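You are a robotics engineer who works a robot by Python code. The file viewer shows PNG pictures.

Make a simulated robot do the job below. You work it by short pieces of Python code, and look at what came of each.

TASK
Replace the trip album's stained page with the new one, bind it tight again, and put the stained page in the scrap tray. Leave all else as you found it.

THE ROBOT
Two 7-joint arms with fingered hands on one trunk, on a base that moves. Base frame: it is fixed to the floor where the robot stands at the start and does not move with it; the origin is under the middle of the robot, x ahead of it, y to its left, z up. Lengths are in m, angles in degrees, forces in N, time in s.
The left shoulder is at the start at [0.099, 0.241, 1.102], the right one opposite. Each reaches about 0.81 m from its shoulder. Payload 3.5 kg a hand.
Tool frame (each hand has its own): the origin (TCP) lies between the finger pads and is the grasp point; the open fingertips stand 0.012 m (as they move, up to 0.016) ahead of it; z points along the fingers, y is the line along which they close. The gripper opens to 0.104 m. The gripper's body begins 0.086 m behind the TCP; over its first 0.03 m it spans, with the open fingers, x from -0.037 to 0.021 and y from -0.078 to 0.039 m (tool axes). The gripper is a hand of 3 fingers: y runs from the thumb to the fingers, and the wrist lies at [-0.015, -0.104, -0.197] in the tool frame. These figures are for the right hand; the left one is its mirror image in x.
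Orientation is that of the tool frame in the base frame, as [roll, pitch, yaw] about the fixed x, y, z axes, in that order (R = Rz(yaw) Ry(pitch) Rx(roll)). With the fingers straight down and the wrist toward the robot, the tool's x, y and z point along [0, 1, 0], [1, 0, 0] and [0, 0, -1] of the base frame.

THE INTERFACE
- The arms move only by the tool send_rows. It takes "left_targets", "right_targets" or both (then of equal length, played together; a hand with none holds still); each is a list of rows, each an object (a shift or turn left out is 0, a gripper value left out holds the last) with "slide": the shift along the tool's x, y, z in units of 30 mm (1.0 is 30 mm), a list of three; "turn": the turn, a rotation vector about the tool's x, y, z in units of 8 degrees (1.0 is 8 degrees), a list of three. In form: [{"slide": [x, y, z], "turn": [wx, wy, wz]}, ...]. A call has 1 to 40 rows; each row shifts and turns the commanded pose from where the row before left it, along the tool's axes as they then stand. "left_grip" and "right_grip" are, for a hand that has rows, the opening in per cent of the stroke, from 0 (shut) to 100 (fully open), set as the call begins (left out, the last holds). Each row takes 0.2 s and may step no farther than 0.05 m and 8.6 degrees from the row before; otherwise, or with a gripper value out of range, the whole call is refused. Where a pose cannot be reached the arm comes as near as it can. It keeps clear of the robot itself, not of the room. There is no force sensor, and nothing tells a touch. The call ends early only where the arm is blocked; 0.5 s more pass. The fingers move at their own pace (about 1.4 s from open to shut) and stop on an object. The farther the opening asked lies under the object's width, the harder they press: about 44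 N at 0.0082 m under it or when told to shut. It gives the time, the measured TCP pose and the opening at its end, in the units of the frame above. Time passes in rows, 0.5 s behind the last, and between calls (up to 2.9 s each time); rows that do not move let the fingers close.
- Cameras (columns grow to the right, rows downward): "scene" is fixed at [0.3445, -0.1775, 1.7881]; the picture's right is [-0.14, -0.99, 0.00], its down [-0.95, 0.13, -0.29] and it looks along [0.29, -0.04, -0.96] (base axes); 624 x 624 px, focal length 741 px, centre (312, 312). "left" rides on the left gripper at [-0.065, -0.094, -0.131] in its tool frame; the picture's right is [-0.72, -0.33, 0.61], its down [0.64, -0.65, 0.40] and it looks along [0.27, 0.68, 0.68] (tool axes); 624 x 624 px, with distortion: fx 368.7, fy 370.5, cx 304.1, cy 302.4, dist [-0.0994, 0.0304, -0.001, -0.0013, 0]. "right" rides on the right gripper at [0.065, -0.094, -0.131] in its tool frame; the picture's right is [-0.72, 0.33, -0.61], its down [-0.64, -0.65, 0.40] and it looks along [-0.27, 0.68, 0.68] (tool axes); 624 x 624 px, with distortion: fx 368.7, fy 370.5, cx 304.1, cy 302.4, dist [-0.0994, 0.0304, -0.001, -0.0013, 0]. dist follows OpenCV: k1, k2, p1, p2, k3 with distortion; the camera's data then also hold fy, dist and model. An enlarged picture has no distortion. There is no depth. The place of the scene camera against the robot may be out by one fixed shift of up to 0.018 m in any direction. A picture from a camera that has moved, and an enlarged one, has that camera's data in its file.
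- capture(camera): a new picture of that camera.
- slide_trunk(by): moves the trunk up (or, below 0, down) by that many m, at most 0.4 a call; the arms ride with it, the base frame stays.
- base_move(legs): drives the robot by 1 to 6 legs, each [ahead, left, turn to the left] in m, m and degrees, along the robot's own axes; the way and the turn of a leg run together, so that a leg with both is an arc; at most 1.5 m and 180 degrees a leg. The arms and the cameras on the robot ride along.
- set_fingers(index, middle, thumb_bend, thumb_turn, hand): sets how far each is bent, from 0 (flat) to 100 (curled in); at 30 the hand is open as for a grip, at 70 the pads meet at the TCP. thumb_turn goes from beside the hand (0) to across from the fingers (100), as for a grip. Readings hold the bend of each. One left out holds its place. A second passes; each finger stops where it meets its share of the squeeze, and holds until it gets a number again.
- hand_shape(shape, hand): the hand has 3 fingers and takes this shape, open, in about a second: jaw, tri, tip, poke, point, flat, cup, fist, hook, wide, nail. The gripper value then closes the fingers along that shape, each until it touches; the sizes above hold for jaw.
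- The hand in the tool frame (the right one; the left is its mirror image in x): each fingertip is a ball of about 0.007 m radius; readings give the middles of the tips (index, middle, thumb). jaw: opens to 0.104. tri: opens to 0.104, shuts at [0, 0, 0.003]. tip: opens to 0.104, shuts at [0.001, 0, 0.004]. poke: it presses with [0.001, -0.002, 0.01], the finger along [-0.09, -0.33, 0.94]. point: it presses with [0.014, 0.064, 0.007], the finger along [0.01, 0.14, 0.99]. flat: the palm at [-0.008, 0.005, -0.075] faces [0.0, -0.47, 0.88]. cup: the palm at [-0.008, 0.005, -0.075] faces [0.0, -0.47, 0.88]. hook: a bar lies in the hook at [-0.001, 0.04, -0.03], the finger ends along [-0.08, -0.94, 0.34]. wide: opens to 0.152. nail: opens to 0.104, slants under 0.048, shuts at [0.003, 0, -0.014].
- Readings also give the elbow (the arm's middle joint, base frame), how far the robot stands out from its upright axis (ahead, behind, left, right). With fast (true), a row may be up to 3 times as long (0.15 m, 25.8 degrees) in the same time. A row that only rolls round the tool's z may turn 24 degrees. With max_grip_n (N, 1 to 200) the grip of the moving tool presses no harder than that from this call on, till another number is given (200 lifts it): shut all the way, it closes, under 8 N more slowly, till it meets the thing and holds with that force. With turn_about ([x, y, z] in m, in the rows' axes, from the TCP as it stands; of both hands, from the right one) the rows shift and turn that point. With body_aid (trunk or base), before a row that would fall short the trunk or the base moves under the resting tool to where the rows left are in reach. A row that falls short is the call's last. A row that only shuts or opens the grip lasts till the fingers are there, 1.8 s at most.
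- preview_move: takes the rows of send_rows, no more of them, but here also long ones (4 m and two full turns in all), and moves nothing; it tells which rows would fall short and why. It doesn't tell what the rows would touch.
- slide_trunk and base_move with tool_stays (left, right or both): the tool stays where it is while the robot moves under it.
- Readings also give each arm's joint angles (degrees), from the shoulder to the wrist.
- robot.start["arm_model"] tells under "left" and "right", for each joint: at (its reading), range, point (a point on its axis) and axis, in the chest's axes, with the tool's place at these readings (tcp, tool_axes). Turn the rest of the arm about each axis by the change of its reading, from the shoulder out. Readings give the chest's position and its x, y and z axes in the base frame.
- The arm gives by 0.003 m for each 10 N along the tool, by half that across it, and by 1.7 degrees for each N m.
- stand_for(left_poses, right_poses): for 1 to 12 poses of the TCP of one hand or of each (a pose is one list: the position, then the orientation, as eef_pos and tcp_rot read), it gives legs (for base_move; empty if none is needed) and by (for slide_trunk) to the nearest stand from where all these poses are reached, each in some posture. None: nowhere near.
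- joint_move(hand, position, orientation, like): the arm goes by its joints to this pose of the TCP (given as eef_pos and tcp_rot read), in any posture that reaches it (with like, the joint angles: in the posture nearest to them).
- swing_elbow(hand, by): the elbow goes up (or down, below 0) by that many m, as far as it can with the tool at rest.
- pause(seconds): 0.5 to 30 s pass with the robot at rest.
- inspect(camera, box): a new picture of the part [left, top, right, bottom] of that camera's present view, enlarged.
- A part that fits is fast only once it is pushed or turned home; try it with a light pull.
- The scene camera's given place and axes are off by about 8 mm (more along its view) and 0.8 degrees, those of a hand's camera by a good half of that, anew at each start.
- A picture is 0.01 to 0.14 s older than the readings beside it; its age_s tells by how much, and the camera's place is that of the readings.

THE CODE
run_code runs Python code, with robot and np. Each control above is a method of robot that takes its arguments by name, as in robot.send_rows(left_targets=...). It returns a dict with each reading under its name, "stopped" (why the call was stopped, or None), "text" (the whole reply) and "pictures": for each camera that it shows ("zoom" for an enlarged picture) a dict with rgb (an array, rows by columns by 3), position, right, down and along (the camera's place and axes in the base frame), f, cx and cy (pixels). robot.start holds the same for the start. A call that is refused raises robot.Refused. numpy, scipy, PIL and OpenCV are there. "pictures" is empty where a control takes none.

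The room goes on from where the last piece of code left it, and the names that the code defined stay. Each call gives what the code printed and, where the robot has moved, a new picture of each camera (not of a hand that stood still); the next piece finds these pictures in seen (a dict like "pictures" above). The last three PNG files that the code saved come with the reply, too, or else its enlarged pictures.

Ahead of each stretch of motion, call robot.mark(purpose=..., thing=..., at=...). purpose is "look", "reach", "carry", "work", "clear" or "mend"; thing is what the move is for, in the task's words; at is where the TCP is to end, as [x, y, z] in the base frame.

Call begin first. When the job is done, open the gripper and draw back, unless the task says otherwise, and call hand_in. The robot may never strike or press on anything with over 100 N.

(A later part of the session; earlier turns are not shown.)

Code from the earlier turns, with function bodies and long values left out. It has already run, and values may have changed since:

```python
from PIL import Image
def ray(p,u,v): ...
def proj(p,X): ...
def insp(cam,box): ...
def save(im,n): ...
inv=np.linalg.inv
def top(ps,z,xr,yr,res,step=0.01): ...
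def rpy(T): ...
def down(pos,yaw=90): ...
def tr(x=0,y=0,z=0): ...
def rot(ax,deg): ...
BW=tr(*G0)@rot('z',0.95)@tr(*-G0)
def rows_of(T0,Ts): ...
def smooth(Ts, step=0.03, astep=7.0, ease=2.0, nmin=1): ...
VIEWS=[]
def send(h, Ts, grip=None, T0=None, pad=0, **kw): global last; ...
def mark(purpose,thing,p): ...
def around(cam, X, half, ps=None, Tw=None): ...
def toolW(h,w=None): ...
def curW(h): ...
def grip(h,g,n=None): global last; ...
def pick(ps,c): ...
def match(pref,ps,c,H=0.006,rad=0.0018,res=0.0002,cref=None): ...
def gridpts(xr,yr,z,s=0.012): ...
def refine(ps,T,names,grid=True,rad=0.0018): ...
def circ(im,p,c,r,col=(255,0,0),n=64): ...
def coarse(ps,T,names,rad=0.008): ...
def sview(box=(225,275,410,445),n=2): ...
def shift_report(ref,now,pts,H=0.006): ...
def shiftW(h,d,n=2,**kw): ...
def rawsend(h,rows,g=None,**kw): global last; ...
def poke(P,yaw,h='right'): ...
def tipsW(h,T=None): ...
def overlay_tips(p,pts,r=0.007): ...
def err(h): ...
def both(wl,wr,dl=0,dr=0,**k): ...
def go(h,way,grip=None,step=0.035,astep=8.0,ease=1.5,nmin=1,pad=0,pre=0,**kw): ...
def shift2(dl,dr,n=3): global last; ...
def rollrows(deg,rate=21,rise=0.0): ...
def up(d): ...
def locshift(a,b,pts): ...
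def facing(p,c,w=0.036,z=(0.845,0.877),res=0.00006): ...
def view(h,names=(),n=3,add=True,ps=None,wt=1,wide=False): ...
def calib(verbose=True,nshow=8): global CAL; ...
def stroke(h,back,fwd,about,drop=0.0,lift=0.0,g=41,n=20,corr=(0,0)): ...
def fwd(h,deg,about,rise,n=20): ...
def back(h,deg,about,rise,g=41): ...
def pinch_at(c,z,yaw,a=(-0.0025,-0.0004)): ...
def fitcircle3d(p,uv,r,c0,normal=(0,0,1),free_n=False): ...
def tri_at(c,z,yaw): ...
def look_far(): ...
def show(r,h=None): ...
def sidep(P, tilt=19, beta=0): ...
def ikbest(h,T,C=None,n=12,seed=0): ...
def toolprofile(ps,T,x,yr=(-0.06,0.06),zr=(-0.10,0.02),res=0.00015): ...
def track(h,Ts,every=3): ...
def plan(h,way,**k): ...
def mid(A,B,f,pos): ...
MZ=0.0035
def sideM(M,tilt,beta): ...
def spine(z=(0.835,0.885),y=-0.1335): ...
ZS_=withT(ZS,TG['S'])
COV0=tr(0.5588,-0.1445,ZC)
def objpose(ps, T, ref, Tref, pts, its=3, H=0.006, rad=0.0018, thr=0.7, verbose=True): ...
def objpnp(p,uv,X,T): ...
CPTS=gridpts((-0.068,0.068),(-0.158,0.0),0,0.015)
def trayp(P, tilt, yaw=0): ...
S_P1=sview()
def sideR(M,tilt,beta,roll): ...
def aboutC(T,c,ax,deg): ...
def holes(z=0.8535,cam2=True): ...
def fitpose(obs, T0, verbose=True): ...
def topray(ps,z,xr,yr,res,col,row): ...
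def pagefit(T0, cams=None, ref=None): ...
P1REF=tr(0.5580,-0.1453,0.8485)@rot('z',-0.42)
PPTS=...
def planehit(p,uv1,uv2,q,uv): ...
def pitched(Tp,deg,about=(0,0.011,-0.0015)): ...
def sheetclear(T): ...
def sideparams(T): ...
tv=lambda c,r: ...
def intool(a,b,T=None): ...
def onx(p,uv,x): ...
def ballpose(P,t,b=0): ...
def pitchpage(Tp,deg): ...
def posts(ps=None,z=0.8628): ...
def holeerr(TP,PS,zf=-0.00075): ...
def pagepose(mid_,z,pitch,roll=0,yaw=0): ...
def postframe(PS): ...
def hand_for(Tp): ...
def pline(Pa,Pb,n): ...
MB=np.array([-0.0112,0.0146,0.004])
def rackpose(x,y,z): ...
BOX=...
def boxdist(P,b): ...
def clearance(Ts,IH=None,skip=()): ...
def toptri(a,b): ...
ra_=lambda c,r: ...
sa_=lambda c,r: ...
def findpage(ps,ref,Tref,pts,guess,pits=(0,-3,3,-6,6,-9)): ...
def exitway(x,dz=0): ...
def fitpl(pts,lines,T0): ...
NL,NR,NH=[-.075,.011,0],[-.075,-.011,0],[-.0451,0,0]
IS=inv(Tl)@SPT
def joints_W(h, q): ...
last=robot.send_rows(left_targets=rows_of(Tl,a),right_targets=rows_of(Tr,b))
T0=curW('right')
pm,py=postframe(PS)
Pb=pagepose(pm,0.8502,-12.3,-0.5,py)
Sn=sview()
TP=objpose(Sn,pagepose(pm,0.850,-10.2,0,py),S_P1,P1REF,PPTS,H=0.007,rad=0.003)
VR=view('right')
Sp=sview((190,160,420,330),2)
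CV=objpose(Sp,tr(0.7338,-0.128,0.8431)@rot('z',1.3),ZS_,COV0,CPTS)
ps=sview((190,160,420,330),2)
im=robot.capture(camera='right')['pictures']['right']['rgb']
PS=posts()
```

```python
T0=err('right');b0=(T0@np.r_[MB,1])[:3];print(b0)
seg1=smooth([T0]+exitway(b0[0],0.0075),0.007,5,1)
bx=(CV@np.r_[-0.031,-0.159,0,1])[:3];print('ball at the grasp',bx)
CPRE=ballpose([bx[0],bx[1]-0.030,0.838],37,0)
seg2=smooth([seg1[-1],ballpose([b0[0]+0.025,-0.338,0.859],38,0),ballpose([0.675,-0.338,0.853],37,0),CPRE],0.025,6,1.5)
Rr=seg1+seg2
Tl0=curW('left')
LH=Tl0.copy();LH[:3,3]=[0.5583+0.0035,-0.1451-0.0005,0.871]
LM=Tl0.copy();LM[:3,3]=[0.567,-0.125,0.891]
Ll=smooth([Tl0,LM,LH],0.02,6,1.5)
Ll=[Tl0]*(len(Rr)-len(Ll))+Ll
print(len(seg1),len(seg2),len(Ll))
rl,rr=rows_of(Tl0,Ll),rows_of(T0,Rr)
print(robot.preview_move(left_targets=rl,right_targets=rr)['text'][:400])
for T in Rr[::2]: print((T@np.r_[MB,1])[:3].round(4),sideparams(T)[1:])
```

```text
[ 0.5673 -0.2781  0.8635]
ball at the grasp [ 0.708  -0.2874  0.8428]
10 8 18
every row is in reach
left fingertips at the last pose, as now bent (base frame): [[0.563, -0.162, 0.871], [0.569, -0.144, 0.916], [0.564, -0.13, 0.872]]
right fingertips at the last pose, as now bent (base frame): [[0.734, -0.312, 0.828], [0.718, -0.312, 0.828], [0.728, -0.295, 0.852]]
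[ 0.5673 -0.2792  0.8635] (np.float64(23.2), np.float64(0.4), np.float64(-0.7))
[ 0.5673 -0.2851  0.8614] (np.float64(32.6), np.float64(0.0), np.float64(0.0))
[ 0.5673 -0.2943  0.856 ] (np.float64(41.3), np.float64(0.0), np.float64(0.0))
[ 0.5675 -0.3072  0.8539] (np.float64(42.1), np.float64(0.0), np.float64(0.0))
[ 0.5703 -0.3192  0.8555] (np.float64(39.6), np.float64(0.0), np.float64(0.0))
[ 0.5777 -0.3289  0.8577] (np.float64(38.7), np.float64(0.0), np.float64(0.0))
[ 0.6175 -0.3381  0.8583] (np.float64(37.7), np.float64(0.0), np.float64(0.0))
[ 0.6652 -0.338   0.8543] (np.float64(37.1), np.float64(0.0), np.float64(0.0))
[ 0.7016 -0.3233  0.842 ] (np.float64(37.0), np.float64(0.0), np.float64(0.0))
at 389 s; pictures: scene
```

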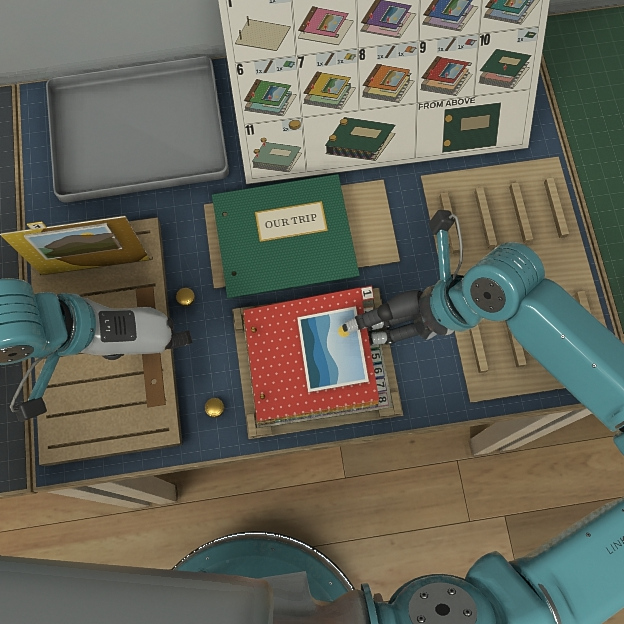

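```python
mark('clear','red page 1',seg1[-1])
send('right',seg1,T0=T0)
if not last['stopped']:
    Tl0=curW('left');Tr0=curW('right')
    Ll=smooth([Tl0,LM,LH],0.02,6,1.5)
    seg2=smooth([Tr0,ballpose([b0[0]+0.025,-0.338,0.859],38,0),ballpose([0.675,-0.338,0.853],37,0),CPRE],0.025,6,1.5)
    n=max(len(Ll),len(seg2));Ll+=[Ll[-1]]*(n-len(Ll));seg2+=[seg2[-1]]*(n-len(seg2))
    mark('carry','spacer strip of page 1',LH)
    last=robot.send_rows(left_targets=rows_of(Tl0,Ll),right_targets=rows_of(Tr0,seg2));show(last,'left')
print(last['stopped'],curW('left')[:3,3],curW('right')[:3,3])
```

```text
right W [ 0.5821 -0.3154  0.8718] [-128.96    0.06   -0.01] w 0.015 jaw [64.0, 65.0, 64.0, 100.0] q [68.4, 70.6, -56.7, 113.7, 91.4, -86.0, 128.7] 
   tips [[0.0061, 0.0145, 0.0044], [-0.0102, 0.0142, 0.004], [0.0003, -0.0152, 0.0031]]
t 391.0 stopped None chest [0.2141, -0.0407, 1.1086]
left W [ 0.5622 -0.1476  0.8694] [-179.95   -7.85    0.05] w 0.0159 nail [73.0, 100.0, 50.0, 100.0] q [108.4, 10.3, -104.4, 103.3, 79.5, -39.5, 7.5] 
   tips [[-0.0031, 0.0148, -0.0131], [0.0088, -0.0033, -0.0571], [-0.0023, -0.017, -0.0141]]
t 393.2 stopped None chest [0.2151, -0.0393, 1.1069]
None [ 0.5622 -0.1476  0.8694] [ 0.7202 -0.3111  0.8513]
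at 393 s; pictures: scene, right, left
```

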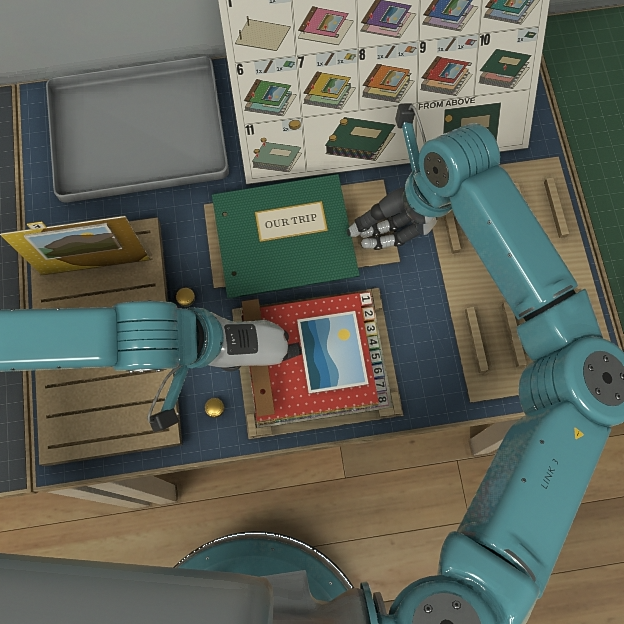

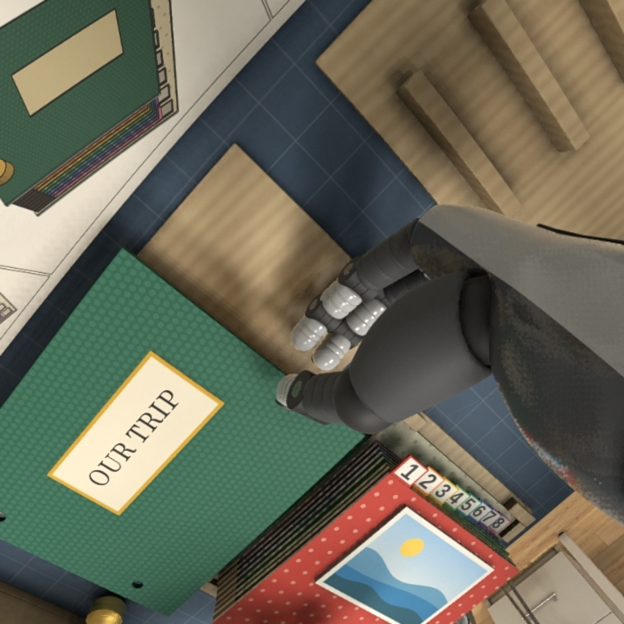

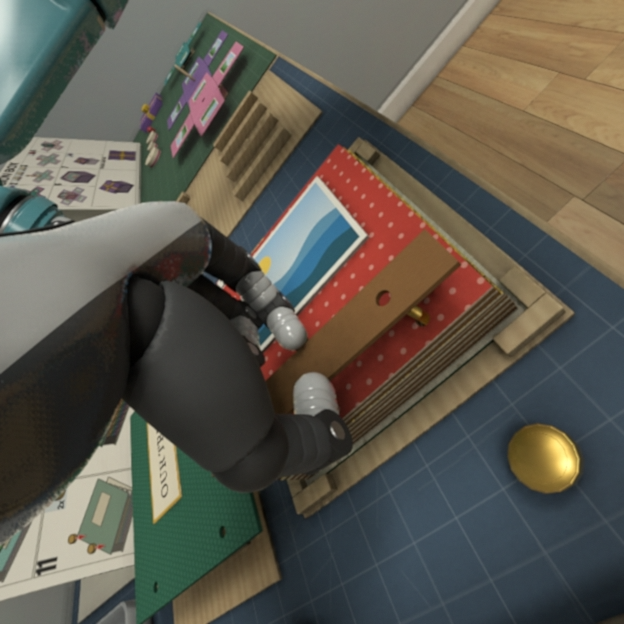

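```python
pl=view('left');Tl=toolW('left')
ps=sview((190,160,420,430),2)
ps=sview((215,280,305,430),1) if False else ps
zA=around('left',(Tl@IS@np.r_[-0.06,0,0,1])[:3],60,pl)
zB=around('scene',(Tl@IS@np.r_[-0.06,0,0,1])[:3],22)
zC=around('scene',(Tl@IS@np.r_[0.06,0,0,1])[:3],22)
def gridim(z,marks=()):
    im=Image.fromarray(z['rgb']).copy();d=ImageDraw.Draw(im)
    for X in marks:
        u,v=proj(z,X);d.line([u-5,v,u+5,v],fill=(0,255,255));d.line([u,v-5,u,v+5],fill=(0,255,255))
    return np.array(im)
from PIL import ImageDraw
G=Tl@IS
mk=[(G@np.r_[X,1])[:3] for X in (NL,NR,NH,NL*[-1,1,1],NR*[-1,1,1])]
for z,n in ((zA,'z1'),(zB,'z2'),(zC,'z3')):
    save(gridim(z,mk),n);print(z['rgb'].shape,[np.round(proj(z,X),1) for X in mk])
```

```text
left pts 0 40 med 0.63 max 3.11 mrad vs guess: deg [-0.02 -0.05  0.02] mm [1.4 0.1 1.6]
tool by camera [ 0.5638 -0.1475  0.8711] [-179.96   -7.91    0.07]
Traceback (most recent call last):
  File "code165", line 14, in <module>
    mk=[(G@np.r_[X,1])[:3] for X in (NL,NR,NH,NL*[-1,1,1],NR*[-1,1,1])]
                                              ~~^~~~~~~~~
TypeError: can't multiply sequence by non-int of type 'list'
at 393 s; pictures: 1996_zoom.png, 1997_zoom.png, 1998_zoom.png
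```

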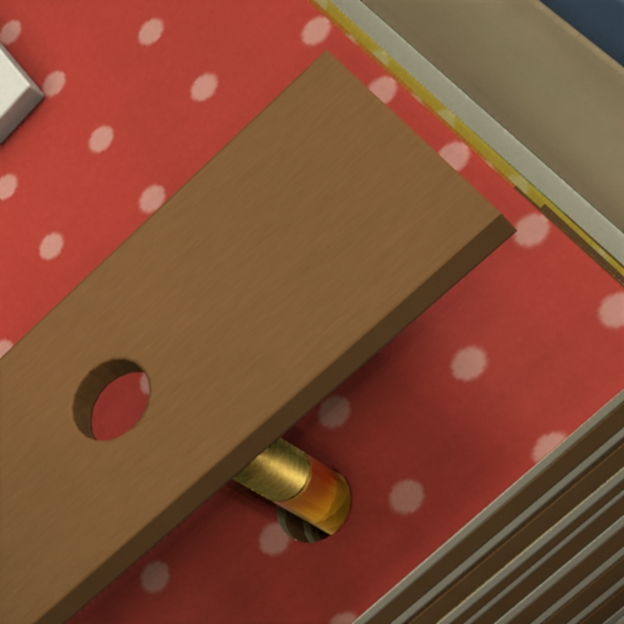

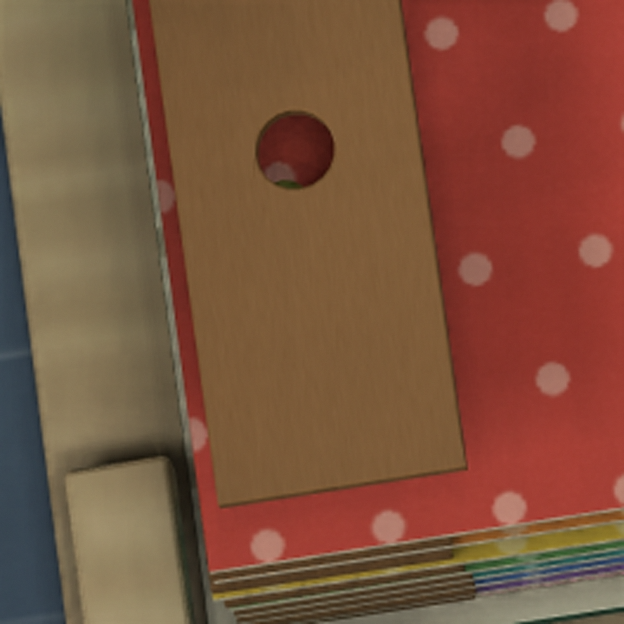

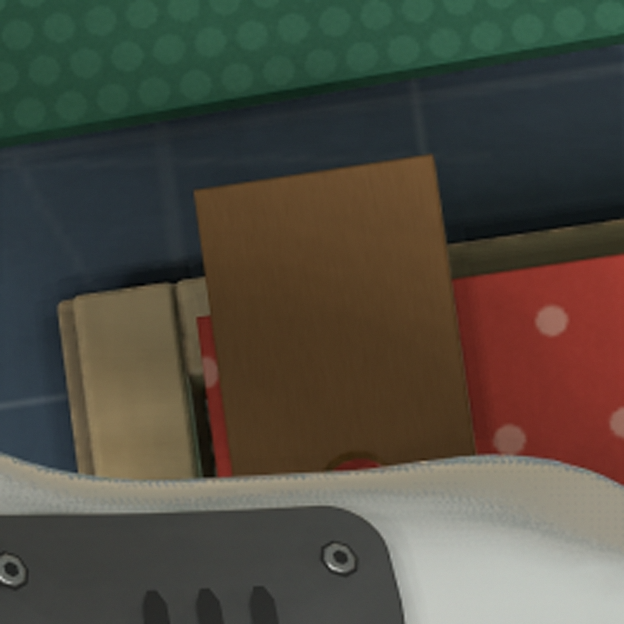

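```python
NLa,NRa,NHa=map(np.array,(NL,NR,NH));FL=NLa*[-1,1,1];FR=NRa*[-1,1,1]
def rr_(z,u,v):
    r=ray(z,u,v)
    return r if isinstance(r,tuple) else (z['position'],r/np.linalg.norm(r))
obs=[(zA,326,50,NRa),(zA,501,212,NLa),(zA,111.5,399.5,NHa),(zB,218,506,NLa),(zB,467,467,NRa),(zB,295,149.5,NHa),(zC,194,190.5,FL),(zC,433,155,FR)]
pts=[(*rr_(z,u,v),X) for z,u,v,X in obs]
SPT=fitpl(pts,[],Tl@IS)
for z,u,v,X in obs: print(np.round(np.array(proj(z,(SPT@np.r_[X,1])[:3]))-[u,v],1))
IS=inv(Tl)@SPT;print(IS[:3,3],rpy(IS))
holeerr(SPT,PS,-0.0015);save(zA['rgb'],'z1')
```

```text
fit [ 0.5606 -0.1471  0.8774] [-1.01 -3.42  0.12] max res 0.26
[ 2.3 -0.8]
[ 1.4 -0.3]
[ 1.7 -3.1]
[ 0.3 -2.9]
[-1.2 -2.6]
[ 0.4 -0.5]
[0.1 0.4]
[-0.4 -0.2]
[-0.0023 -0.0004 -0.0067] [178.9524  -4.4862  -0.0475]
holes-posts mm [[2.6, -2.13], [2.17, -1.94]] z [0.8732 0.8786]
at 393 s; pictures: z1.png
```

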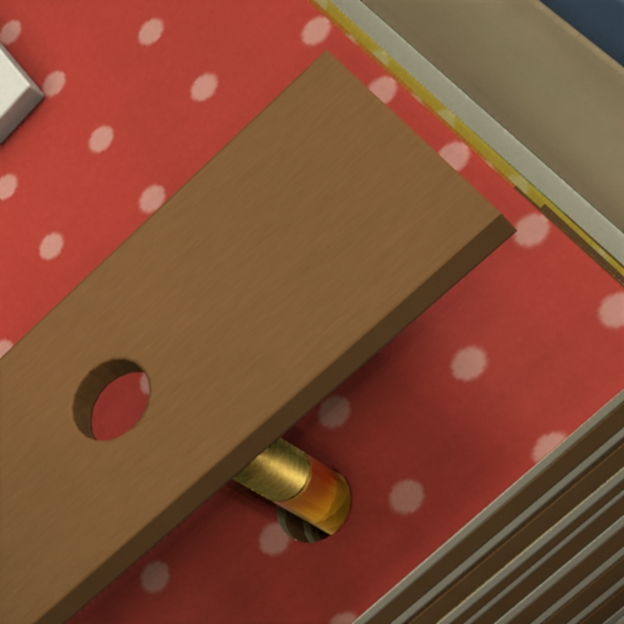

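```python
pm,py=postframe(PS);print(pm,py)
def sp(z,pitch=0): return tr(pm[0],pm[1],z)@rot('z',py)@rot('y',pitch)
Ts=[P@inv(IS) for P in pline(SPT,sp(0.8705,-0.8),3)+pline(sp(0.8705,-0.8),sp(0.8665,-0.5),2)+pline(sp(0.8665,-0.5),sp(0.8523,0),5)]
pv=robot.preview_move(left_targets=rows_of(Tl,Ts));print(pv['text'][:200])
if pv['text'].startswith('every'):
    mark('carry','spacer strip of page 1',Ts[-1])
    send('left',Ts,T0=Tl)
    pl=view('left');Tl2=toolW('left');print((Tl2@IS)[:3,3],rpy(Tl2@IS))
    save(around('left',[0.513,-0.145,0.852],60,pl)['rgb'],'z1')
    save(around('scene',[0.513,-0.145,0.852],22)['rgb'],'z2')
    save(around('scene',[0.61,-0.145,0.852],22)['rgb'],'z3')
```

```text
[ 0.5583 -0.1451] 1.761884933228181e-14
every row is in reach
left fingertips at the last pose, as now bent (base frame): [[0.561, -0.16, 0.846], [0.57, -0.143, 0.891], [0.562, -0.128, 0.847]]
left W [ 0.56   -0.1443  0.8438] [-179.03   -4.51   -0.02] w 0.0159 nail [73.0, 100.0, 50.0, 100.0] q [105.3, 9.7, -106.1, 100.2, 83.0, -38.3, 3.4] 
   tips [[-0.0031, 0.0148, -0.0131], [0.0088, -0.0033, -0.0571], [-0.0023, -0.017, -0.0141]]
t 395.6 stopped None chest [0.2139, -0.0396, 1.1074]
left pts 0 41 med 0.62 max 2.87 mrad vs guess: deg [ 0.02 -0.01  0.03] mm [ 1.2 -0.4  0.8]
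tool by camera [ 0.5611 -0.1447  0.8446] [-179.05   -4.53   -0.05]
[ 0.5582 -0.1444  0.8511] [-0.0999 -0.046   0.0717]
at 396 s; pictures: scene, left, z1.png, z2.png, z3.png
```

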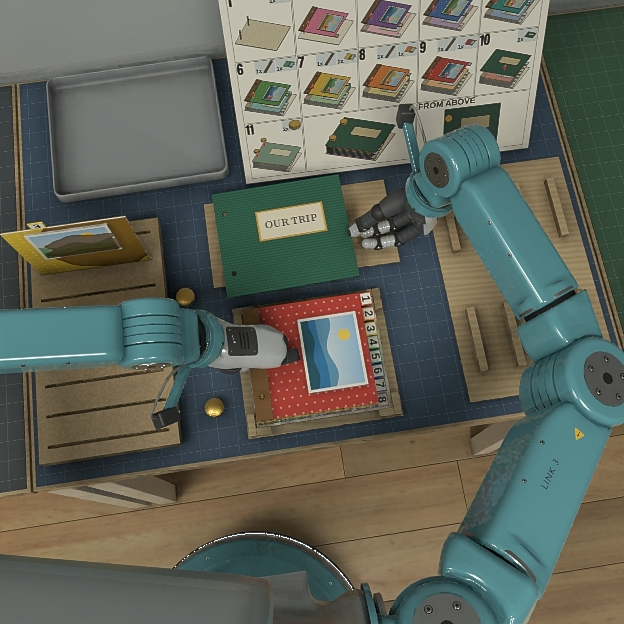

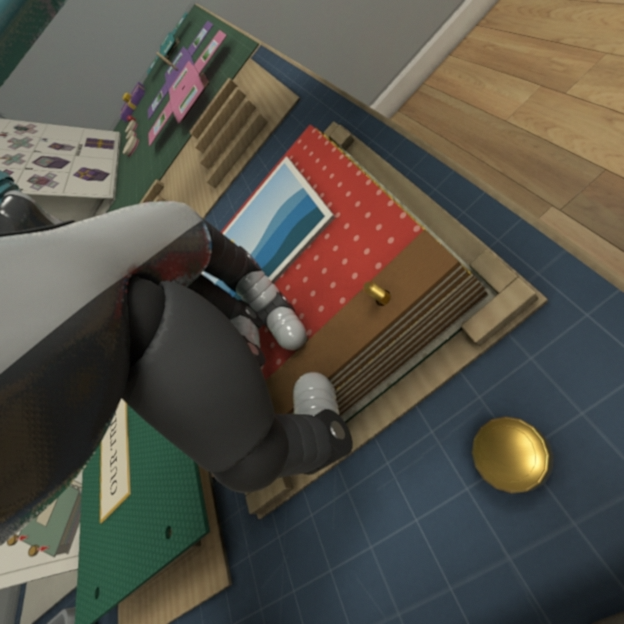

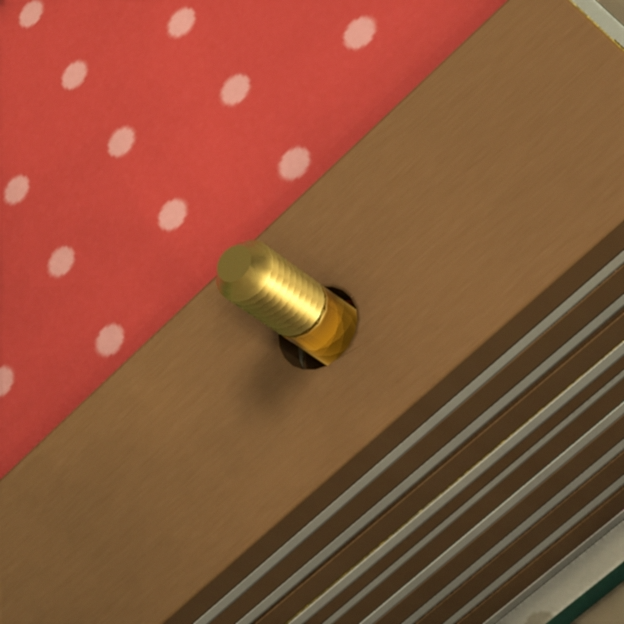

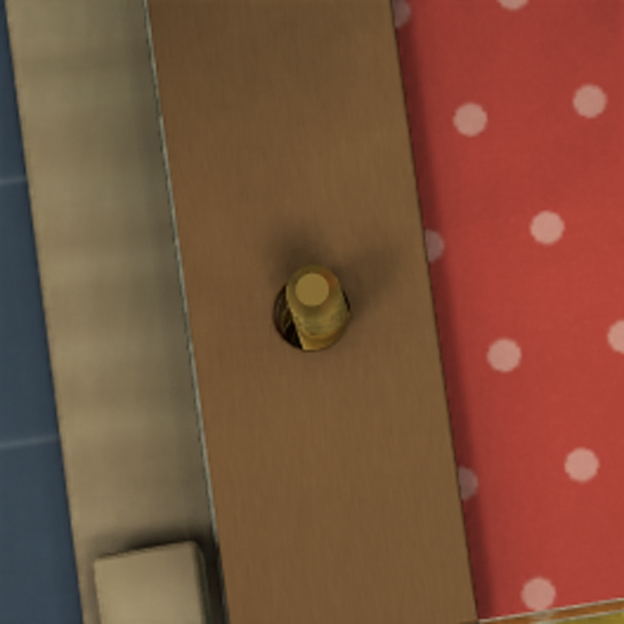

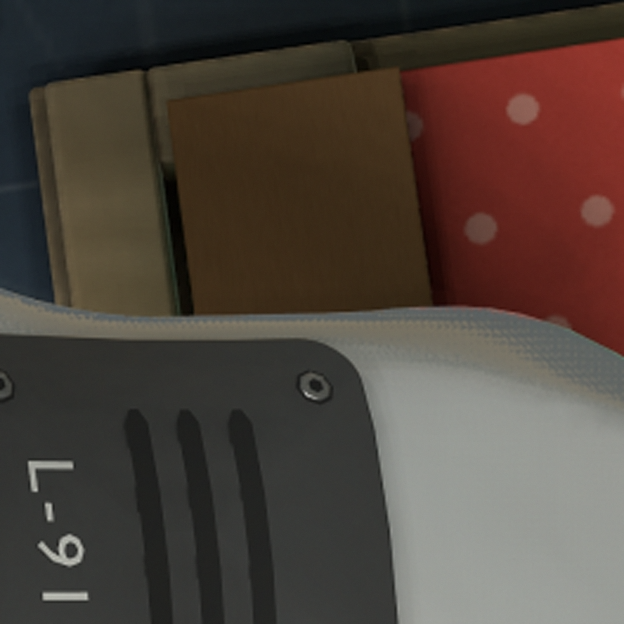

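```python
LPARK=down([0.48,0.19,0.905],0)
T0=err('left')
A=tr(0,0,0.022)@T0
Ts=smooth([T0,A,mid(A,LPARK,0.25,[0.553,-0.10,0.895]),mid(A,LPARK,0.6,[0.52,0.03,0.908]),LPARK],0.035,7,2)
pv=robot.preview_move(left_targets=rows_of(T0,Ts));print(len(Ts),pv['text'][:100])
mark('clear','spacer strip of page 1',LPARK)
grip('left',36,12)
if pv['text'].startswith('every'):
    send('left',Ts,T0=T0)
pr=view('right');Tr=toolW('right');print(sideparams(Tr),(Tr@np.r_[MB,1])[:3])
ps=sview((190,160,420,330),2)
CV=objpose(ps,CV,ZS_,COV0,CPTS)
PS=posts();print(PS)
save(top(ps,0.843,(0.64,0.83),(-0.32,-0.10),0.0003),'z1')
save(around('scene',[0.558,-0.145,0.852],55)['rgb'],'z2')
```

```text
13 every row is in reach
left fingertips at the last pose, as now bent (base frame): [[0.477, 0.173, 0.
left W [ 0.56   -0.1443  0.8438] [-179.03   -4.51   -0.01] w 0.0383 nail [65.0, 93.0, 45.0, 100.0] q [105.4, 9.7, -106.1, 100.2, 83.0, -38.3, 3.5] 
   tips [[-0.0016, 0.0274, -0.0142], [0.009, -0.0039, -0.0478], [-0.0009, -0.0274, -0.0155]]
t 397.2 stopped None chest [0.2139, -0.0396, 1.1074]
left W [0.4783 0.1889 0.9049] [179.91  -0.14  -0.26] w 0.0376 nail [66.0, 93.0, 45.0, 100.0] q [109.1, 82.1, -100.0, 134.9, 113.1, -58.1, -44.7] 
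   tips [[-0.0008, 0.0261, -0.0141], [0.0099, -0.0019, -0.0465], [-0.0009, -0.0274, -0.0155]]
t 400.3 stopped None chest [0.214, -0.0402, 1.1083]
right pts 0 18 med 0.48 max 1.04 mrad vs guess: deg [-0.13  0.03 -0.08] mm [-0.1 -0.1 -1.6]
tool by camera [ 0.7194 -0.3113  0.8498] [-127.05    0.34    0.35]
(array([ 0.7194, -0.3085,  0.8477]), np.float64(37.0), np.float64(-0.6), np.float64(0.4)) [ 0.7082 -0.3169  0.8358]
obj pts 93 med 0.03 [ 0.7351 -0.1277  0.8429] [ 0.04 -0.06  1.4 ]
[[ 0.5131 -0.1451]
 [ 0.6034 -0.1451]]
at 400 s; pictures: scene, left, z1.png, z2.png
```

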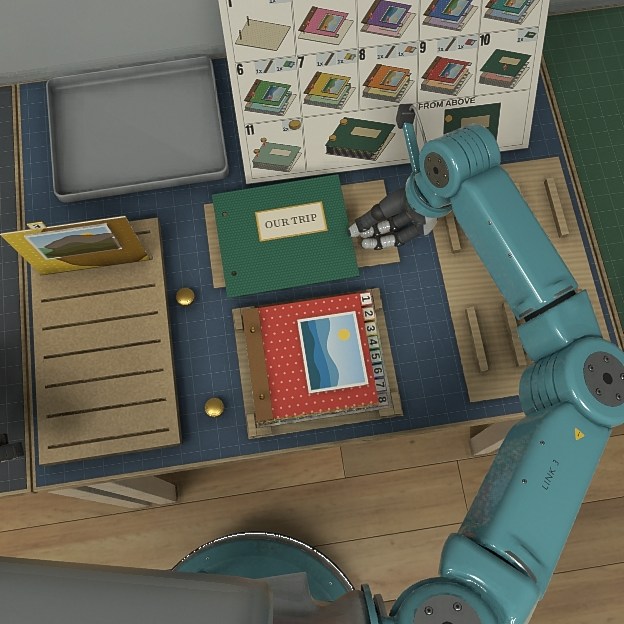

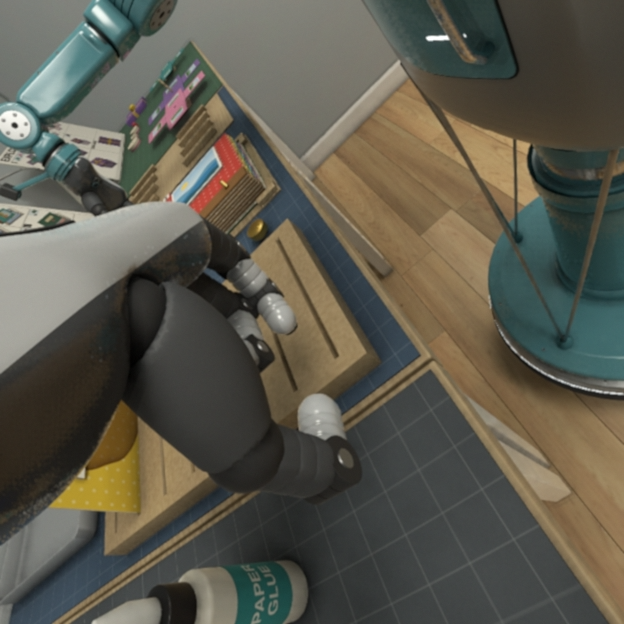

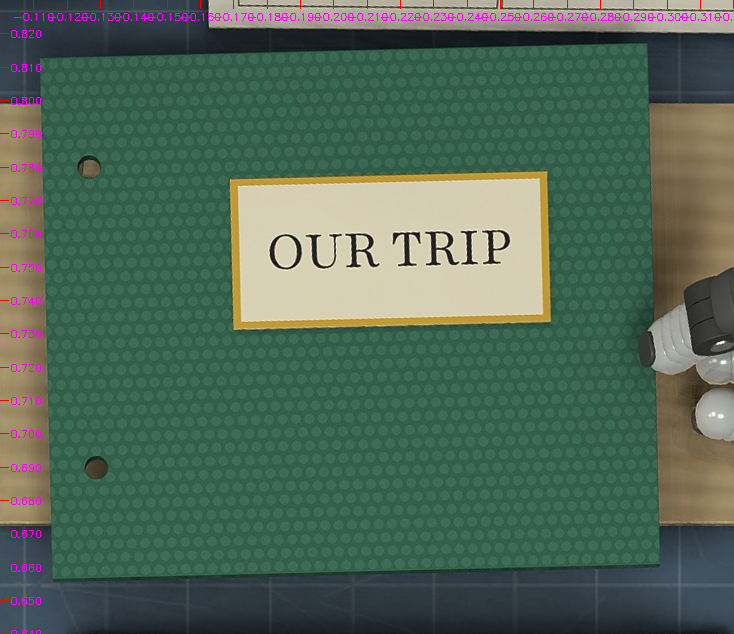

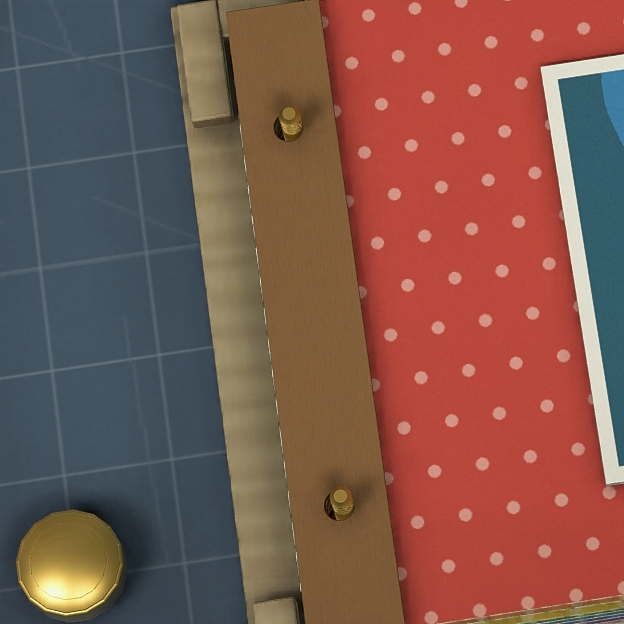

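```python
x_,y_=bx[0],bx[1]
way=[ballpose([x_,y_-0.019,0.8322],37,-1.4),ballpose([x_,y_-0.001,0.8320],37,-1.4),ballpose([x_,y_+0.0005,0.8385],31,-1.4),ballpose([x_,y_+0.0015,0.8455],23,-1.4),ballpose([x_,y_+0.002,0.8510],15.5,-1.4)]
T0=err('right');Ts=smooth([T0]+way,0.008,4,1)
pv=robot.preview_move(right_targets=rows_of(T0,Ts));print(len(Ts),pv['text'][:100])
if pv['text'].startswith('every'):
    mark('reach','front cover',Ts[-1])
    send('right',Ts,T0=T0)
    pr=view('right');Tr=toolW('right');print(sideparams(Tr),(Tr@np.r_[MB,1])[:3])
    ps=sview((190,160,420,330),2)
    CV2=findpage(ps,ZS_,COV0,CPTS,CV,(-6,-3,0,-9))
    save(top(ps,0.85,(0.64,0.83),(-0.34,-0.10),0.0003),'z1')
```

```text
11 every row is in reach
right fingertips at the last pose, as now bent (base frame): [[0.734, -0.281, 
right W [ 0.7202 -0.2857  0.8668] [-105.39   -0.12    1.07] w 0.015 jaw [64.0, 65.0, 64.0, 100.0] q [72.1, 45.2, -51.8, 65.6, 101.4, -87.1, 100.8] 
   tips [[0.0061, 0.0142, 0.0036], [-0.0102, 0.0142, 0.004], [0.0003, -0.0152, 0.0031]]
t 402.8 stopped None chest [0.2158, -0.0402, 1.1063]
right pts 0 19 med 0.54 max 1.18 mrad vs guess: deg [0.04 0.19 0.08] mm [ 0.6  1.1 -0.3]
tool by camera [ 0.7205 -0.2851  0.8663] [-105.55   -0.      1.09]
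(array([ 0.7204, -0.2817,  0.8654]), np.float64(15.6), np.float64(-1.1), np.float64(-0.0)) [ 0.7093 -0.2854  0.8512]
obj pts 57 med 0.60 [ 0.7331 -0.1284  0.8376] [-6.71  3.6   0.51]
at 403 s; pictures: scene, right, z1.png
```

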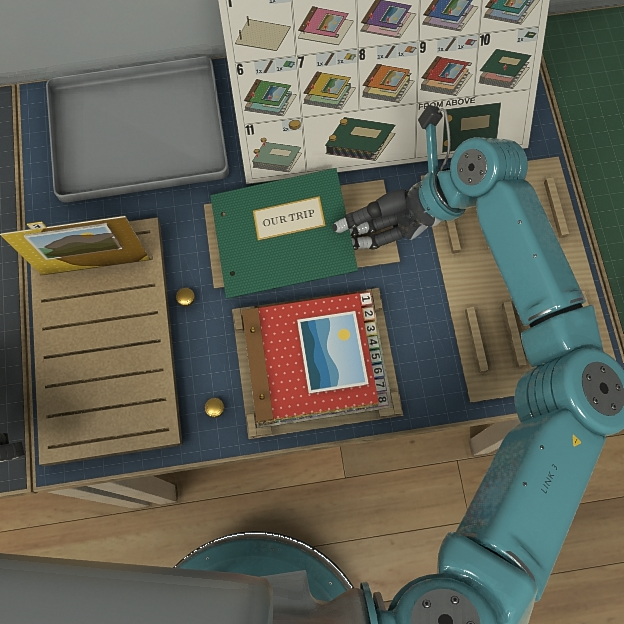

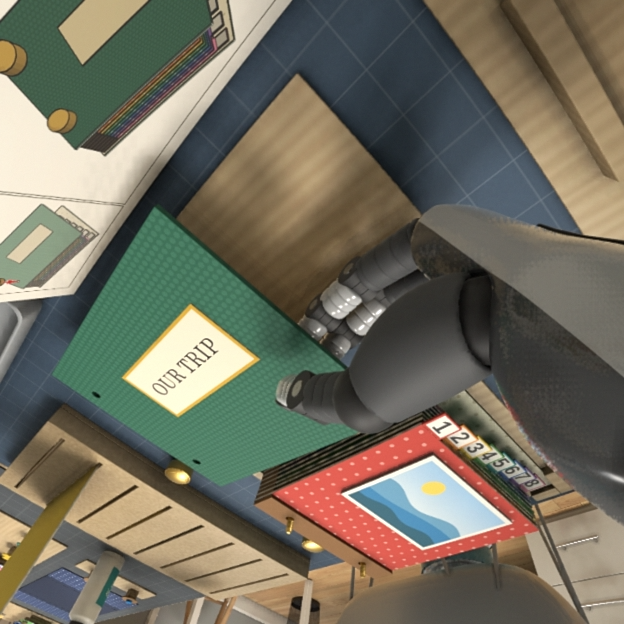

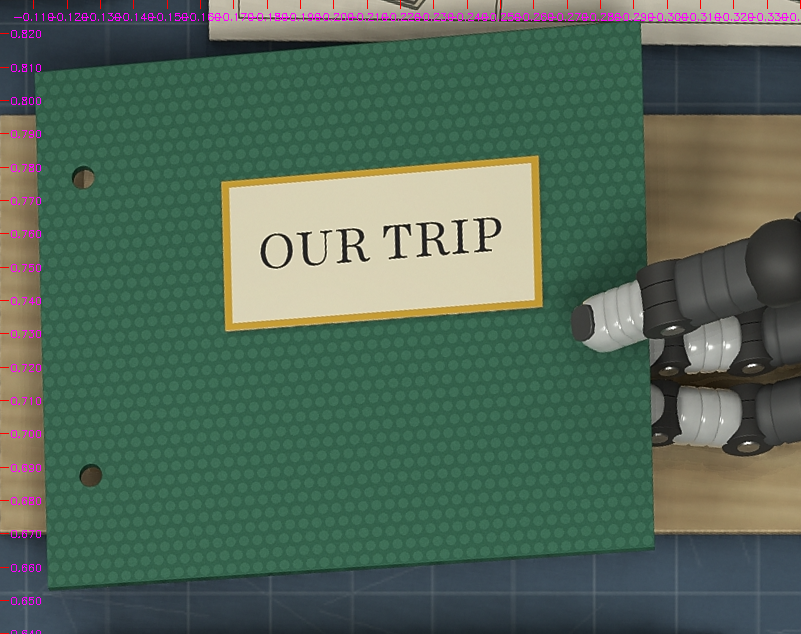

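```python
def covfit(ps,g):
    T=objpose(ps,g,ZS_,COV0,CPTS,its=3)
    return T
for dy in (0,0.0015):
    CV2=covfit(ps,tr(0,dy,0)@pitched(CV,-6.6,(0,0,-0.0027)))
    print((inv(CV2)@Tr@np.r_[MB,1])[:3], [ (inv(CV2)@np.r_[t,1])[:3].round(4) for t in tipsW('right',Tr)])
save(ps[0]['rgb'],'z1')
```

```text
few 0
[-0.0297 -0.1572 -0.0097] [array([-0.0124, -0.1577, -0.0093]), array([-0.0287, -0.1572, -0.0093]), array([-0.0181, -0.1535,  0.0199])]
obj pts 91 med 0.04 [ 0.7355 -0.1255  0.8426] [-6.66  0.1   1.5 ]
[-0.0304 -0.1591 -0.0099] [array([-0.0131, -0.1595, -0.0095]), array([-0.0294, -0.159 , -0.0095]), array([-0.0189, -0.1554,  0.0196])]
at 403 s; pictures: z1.png
```

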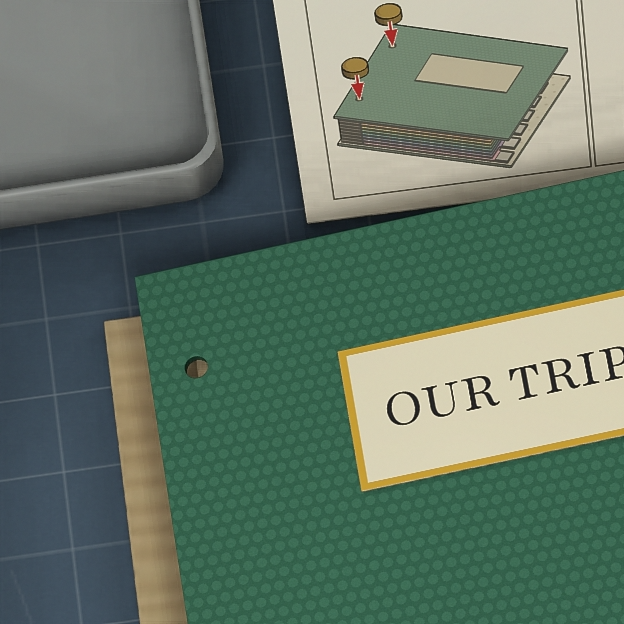

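```python
mark('reach','front cover',Tr)
grip('right',0,40)
T0=curW('right');Tr=Tr@inv(inv(BW)@inv(np.eye(4))@np.eye(4))@inv(BW) if False else Tr
pr=view('right');Tr=toolW('right');print(sideparams(Tr))
ps=sview((190,160,420,330),2)
for pit in (-8.5,-7.5,-9.5,-6.5):
    g=pitched(CV2,pit+6.66,(0,0,-0.0027));T=objpose(ps,g,ZS_,COV0,CPTS)
    if T is not g: CV3=T;break
IH=inv(Tr)@CV3;print(IH[:3,3],rpy(IH))
save(top(ps,0.85,(0.64,0.83),(-0.34,-0.10),0.0003),'z1')
```

```text
right W [ 0.7203 -0.2854  0.8664] [-105.47   -0.08    1.09] w 0.0 jaw [71.0, 70.0, 70.0, 100.0] q [72.1, 45.2, -51.8, 65.6, 101.4, -87.1, 100.8] 
   tips [[0.0106, 0.0037, 0.0033], [-0.0085, 0.0076, 0.0043], [0.0011, -0.0058, 0.0028]]
t 403.9 stopped None chest [0.2159, -0.0401, 1.1063]
right pts 0 19 med 0.51 max 1.12 mrad vs guess: deg [-0.04  0.02  0.  ] mm [ 0.2  0.5 -0.4]
tool by camera [ 0.7204 -0.285   0.8661] [-105.45   -0.05    1.11]
(array([ 0.7203, -0.2816,  0.8652]), np.float64(15.5), np.float64(-1.1), np.float64(-0.0))
obj pts 91 med 0.04 [ 0.7356 -0.1239  0.8426] [-8.97 -0.25  1.52]
[ 0.0183 -0.0201  0.1612] [96.4896 -0.3435 -0.3054]
at 404 s; pictures: scene, right, z1.png
```

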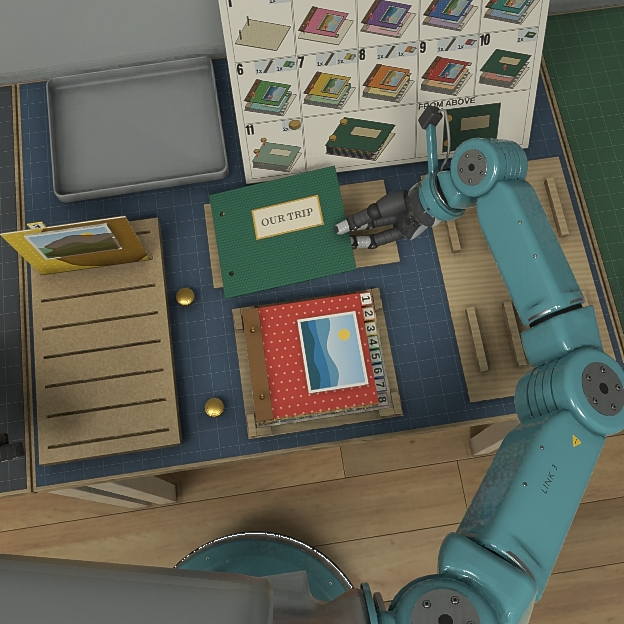

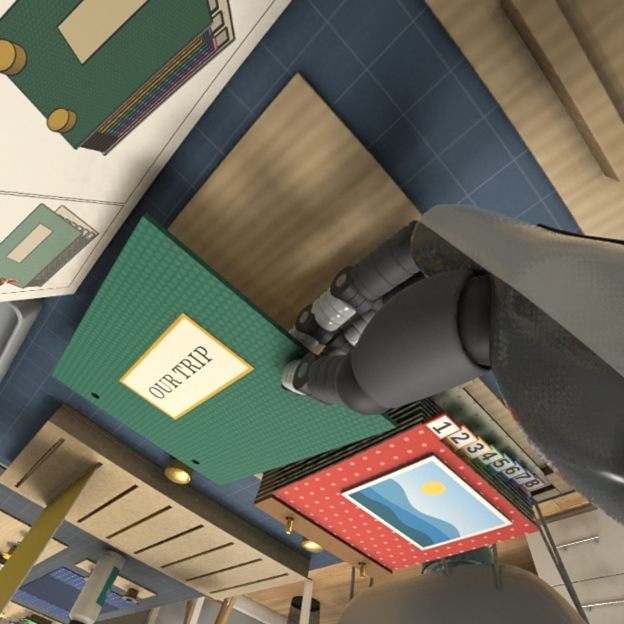

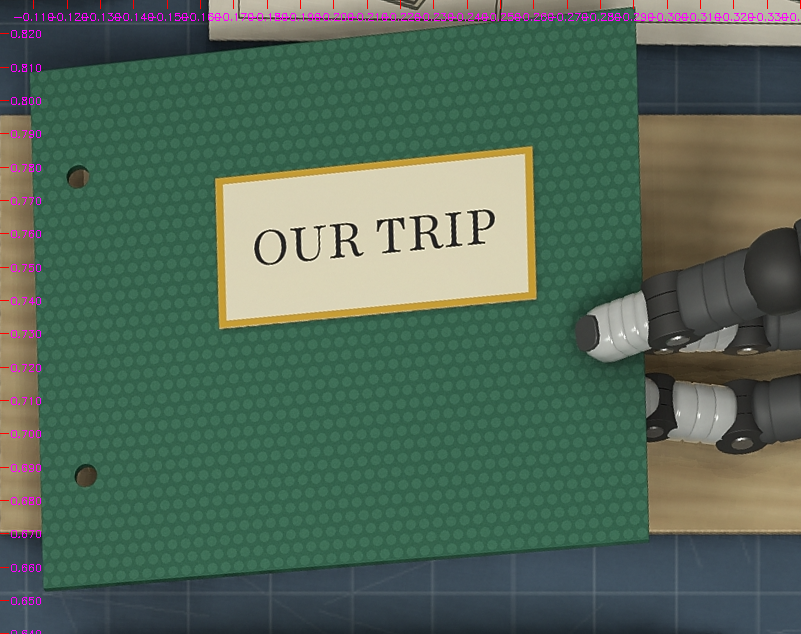

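```python
z=insp('right',[255,280,395,420]);save(z['rgb'],'z1')
pl=view('left',add=False)
save(around('left',Tr[:3,3],40,pl)['rgb'],'z2')
print([ (inv(CV3)@np.r_[t,1])[:3].round(4) for t in tipsW('right',Tr)])
```

```text
left pts 0 30 med 0.29 max 0.58 mrad vs guess: deg [-0.02 -0.    0.05] mm [-0.4 -0.9  0.8]
[array([-0.0088, -0.1595, -0.0058]), array([-0.0279, -0.1588, -0.0097]), array([-0.0182, -0.1589,  0.0038])]
at 404 s; pictures: z1.png, z2.png
```

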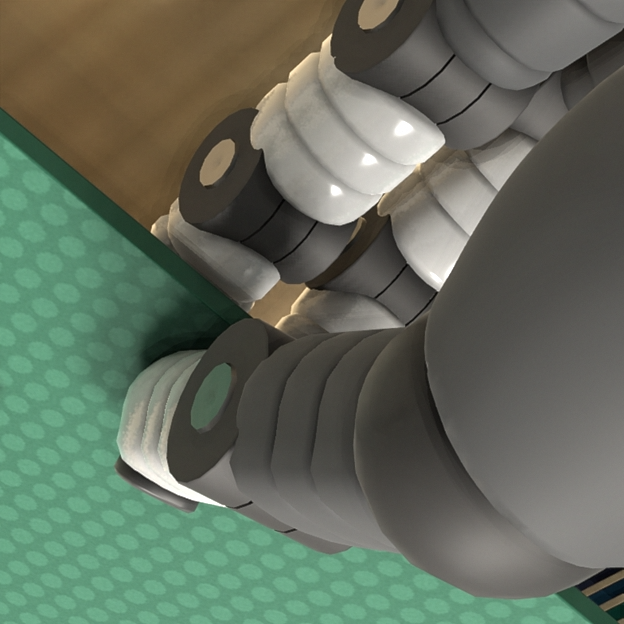

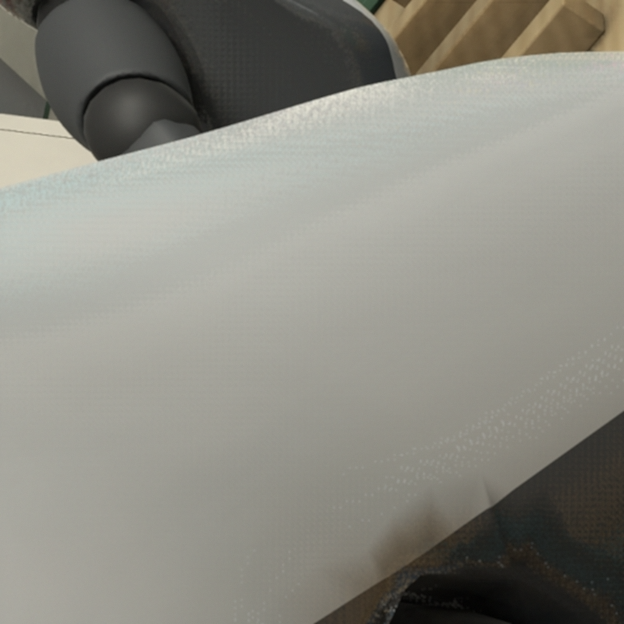

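```python
pm,py=postframe(PS)
Pw=[pagepose([0.7345,-0.1255],0.866,-3,0,1.3),pagepose([0.715,-0.131],0.887,0,0,1.0),pagepose([0.64,-0.141],0.894,0.5,0,0.4),pagepose(pm,0.887,0.5,0,py)]
T0=err('right')
Ts=smooth([T0]+[hand_for(P) for P in Pw],0.018,3,2)
pv=robot.preview_move(right_targets=rows_of(T0,Ts));print(len(Ts),pv['text'][:100])
if pv['text'].startswith('every'):
    mark('carry','front cover',Ts[-1])
    send('right',Ts,T0=T0)
    Tr=curW('right')
    ps=sview((215,265,425,440),2)
    for pit in (0,-1,-2,-3,-4,-5,1):
        g=pitched(Tr@IH,pit,(0,-0.159,0));T=objpose(ps,g,ZS_,COV0,CPTS)
        if T is not g: CV4=T;break
    print('expected',(Tr@IH)[:3,3],rpy(Tr@IH))
    PS2=PS;holeerr(CV4,PS,-0.0014)
    save(top(ps,0.885,(0.47,0.65),(-0.34,-0.11),0.0003),'z1')
```

```text
15 every row is in reach
right fingertips at the last pose, as now bent (base frame): [[0.556, -0.304, 
right W [ 0.5379 -0.3073  0.8845] [-95.97   0.1   -0.55] w 0.0 jaw [71.0, 70.0, 70.0, 100.0] q [36.4, 84.2, -39.6, 110.1, 127.5, -63.7, 96.9] 
   tips [[0.0055, 0.0053, 0.0032], [-0.0117, 0.0064, 0.0043], [-0.001, -0.006, 0.0021]]
t 407.5 stopped None chest [0.216, -0.0401, 1.1063]
obj pts 71 med 0.02 [ 0.5564 -0.1445  0.8846] [-0.72 -2.37  0.96]
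expected [ 0.5578 -0.1451  0.8877] [ 0.5229 -0.1693 -0.178 ]
holes-posts mm [[-1.6, -0.16], [-1.91, 1.31]] z [0.8814 0.8851]
at 407 s; pictures: scene, right, z1.png
```

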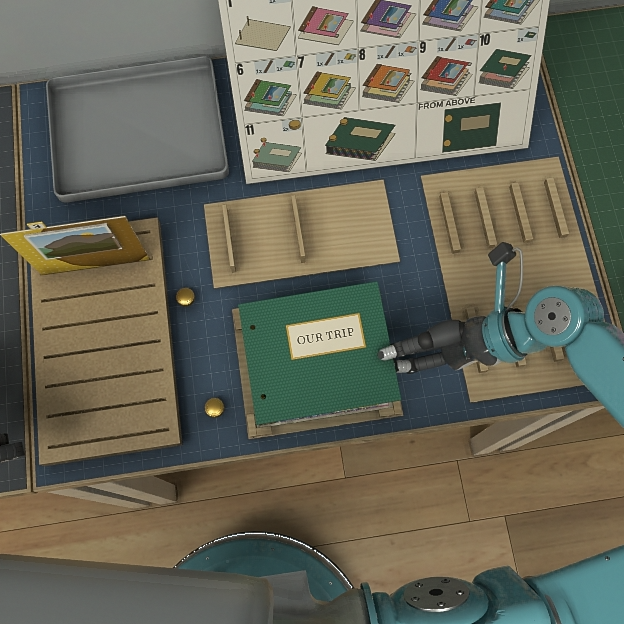

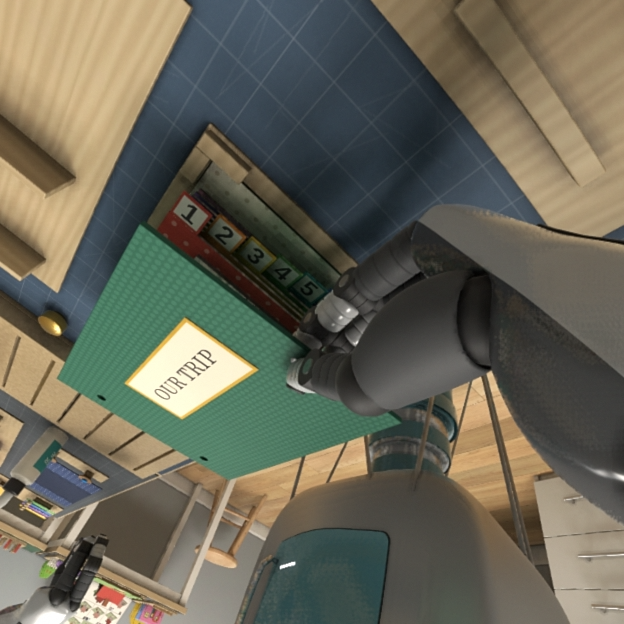

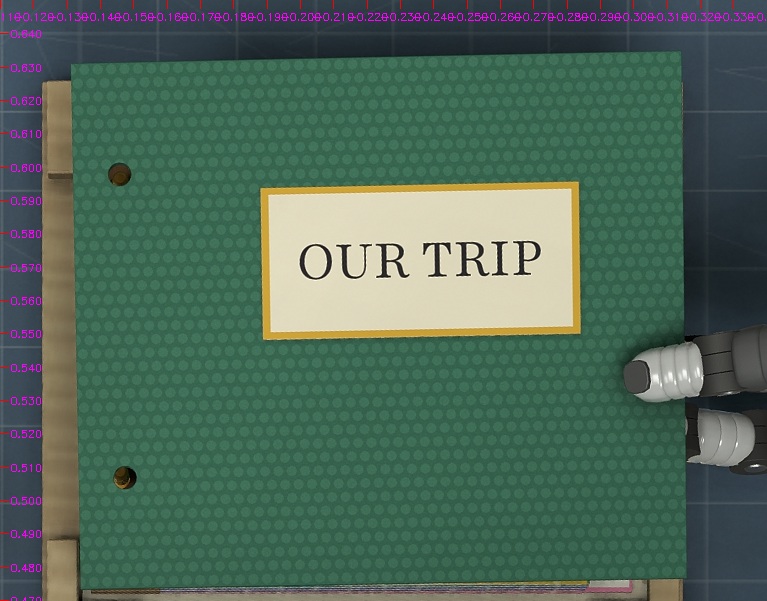

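```python
IH=inv(Tr)@CV4;print(IH[:3,3],rpy(IH))
Pn=pagepose(pm,0.8695,-3,0,py)
Ts=[hand_for(P) for P in pline(CV4,Pn,5)]
print(sideparams(Ts[-1]))
mark('carry','front cover',Ts[-1])
send('right',Ts,T0=Tr)
Tr=curW('right')
ps=sview((215,265,425,440),2)
def covfind(ps,G,pits=(0,-1,1,-2,2,-3,-4)):
    for pit in pits:
        g=pitched(G,pit,(0,-0.159,0));T=objpose(ps,g,ZS_,COV0,CPTS)
        if T is not g: return T
CV4=covfind(ps,Tr@IH)
print('expected',(Tr@IH)[:3,3],rpy(Tr@IH))
holeerr(CV4,PS,-0.0014)
save(around('scene',[0.513,-0.145,0.866],14)['rgb'],'z1');save(around('scene',[0.603,-0.145,0.866],14)['rgb'],'z2')
pl=view('left',add=False);save(around('left',[0.545,-0.145,0.86],45,pl)['rgb'],'z3')
```

```text
[ 0.0169 -0.0171  0.1621] [95.3045 -1.243  -2.6157]
(array([ 0.5372, -0.304 ,  0.8762]), np.float64(8.3), np.float64(1.2), np.float64(2.4))
right W [ 0.5387 -0.308   0.8769] [-98.22   2.37  -1.27] w 0.0 jaw [71.0, 71.0, 70.0, 100.0] q [37.3, 83.1, -40.0, 110.2, 124.1, -65.3, 101.4] 
   tips [[0.0055, 0.0053, 0.0032], [-0.0129, 0.0058, 0.0029], [0.0004, -0.0064, 0.0026]]
t 408.9 stopped None chest [0.216, -0.0402, 1.1063]
obj pts 71 med 0.02 [ 0.5579 -0.1454  0.8679] [-3.32  2.56  0.51]
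expected [ 0.559  -0.1455  0.87  ] [-2.909  -0.0374  0.3331]
holes-posts mm [[-0.26, -0.79], [-0.57, -0.03]] z [0.8685 0.8645]
left pts 0 33 med 0.28 max 0.59 mrad vs guess: deg [-0.01 -0.02  0.05] mm [-0.6 -0.7  0.8]
at 409 s; pictures: scene, right, z1.png, z2.png, z3.png
```

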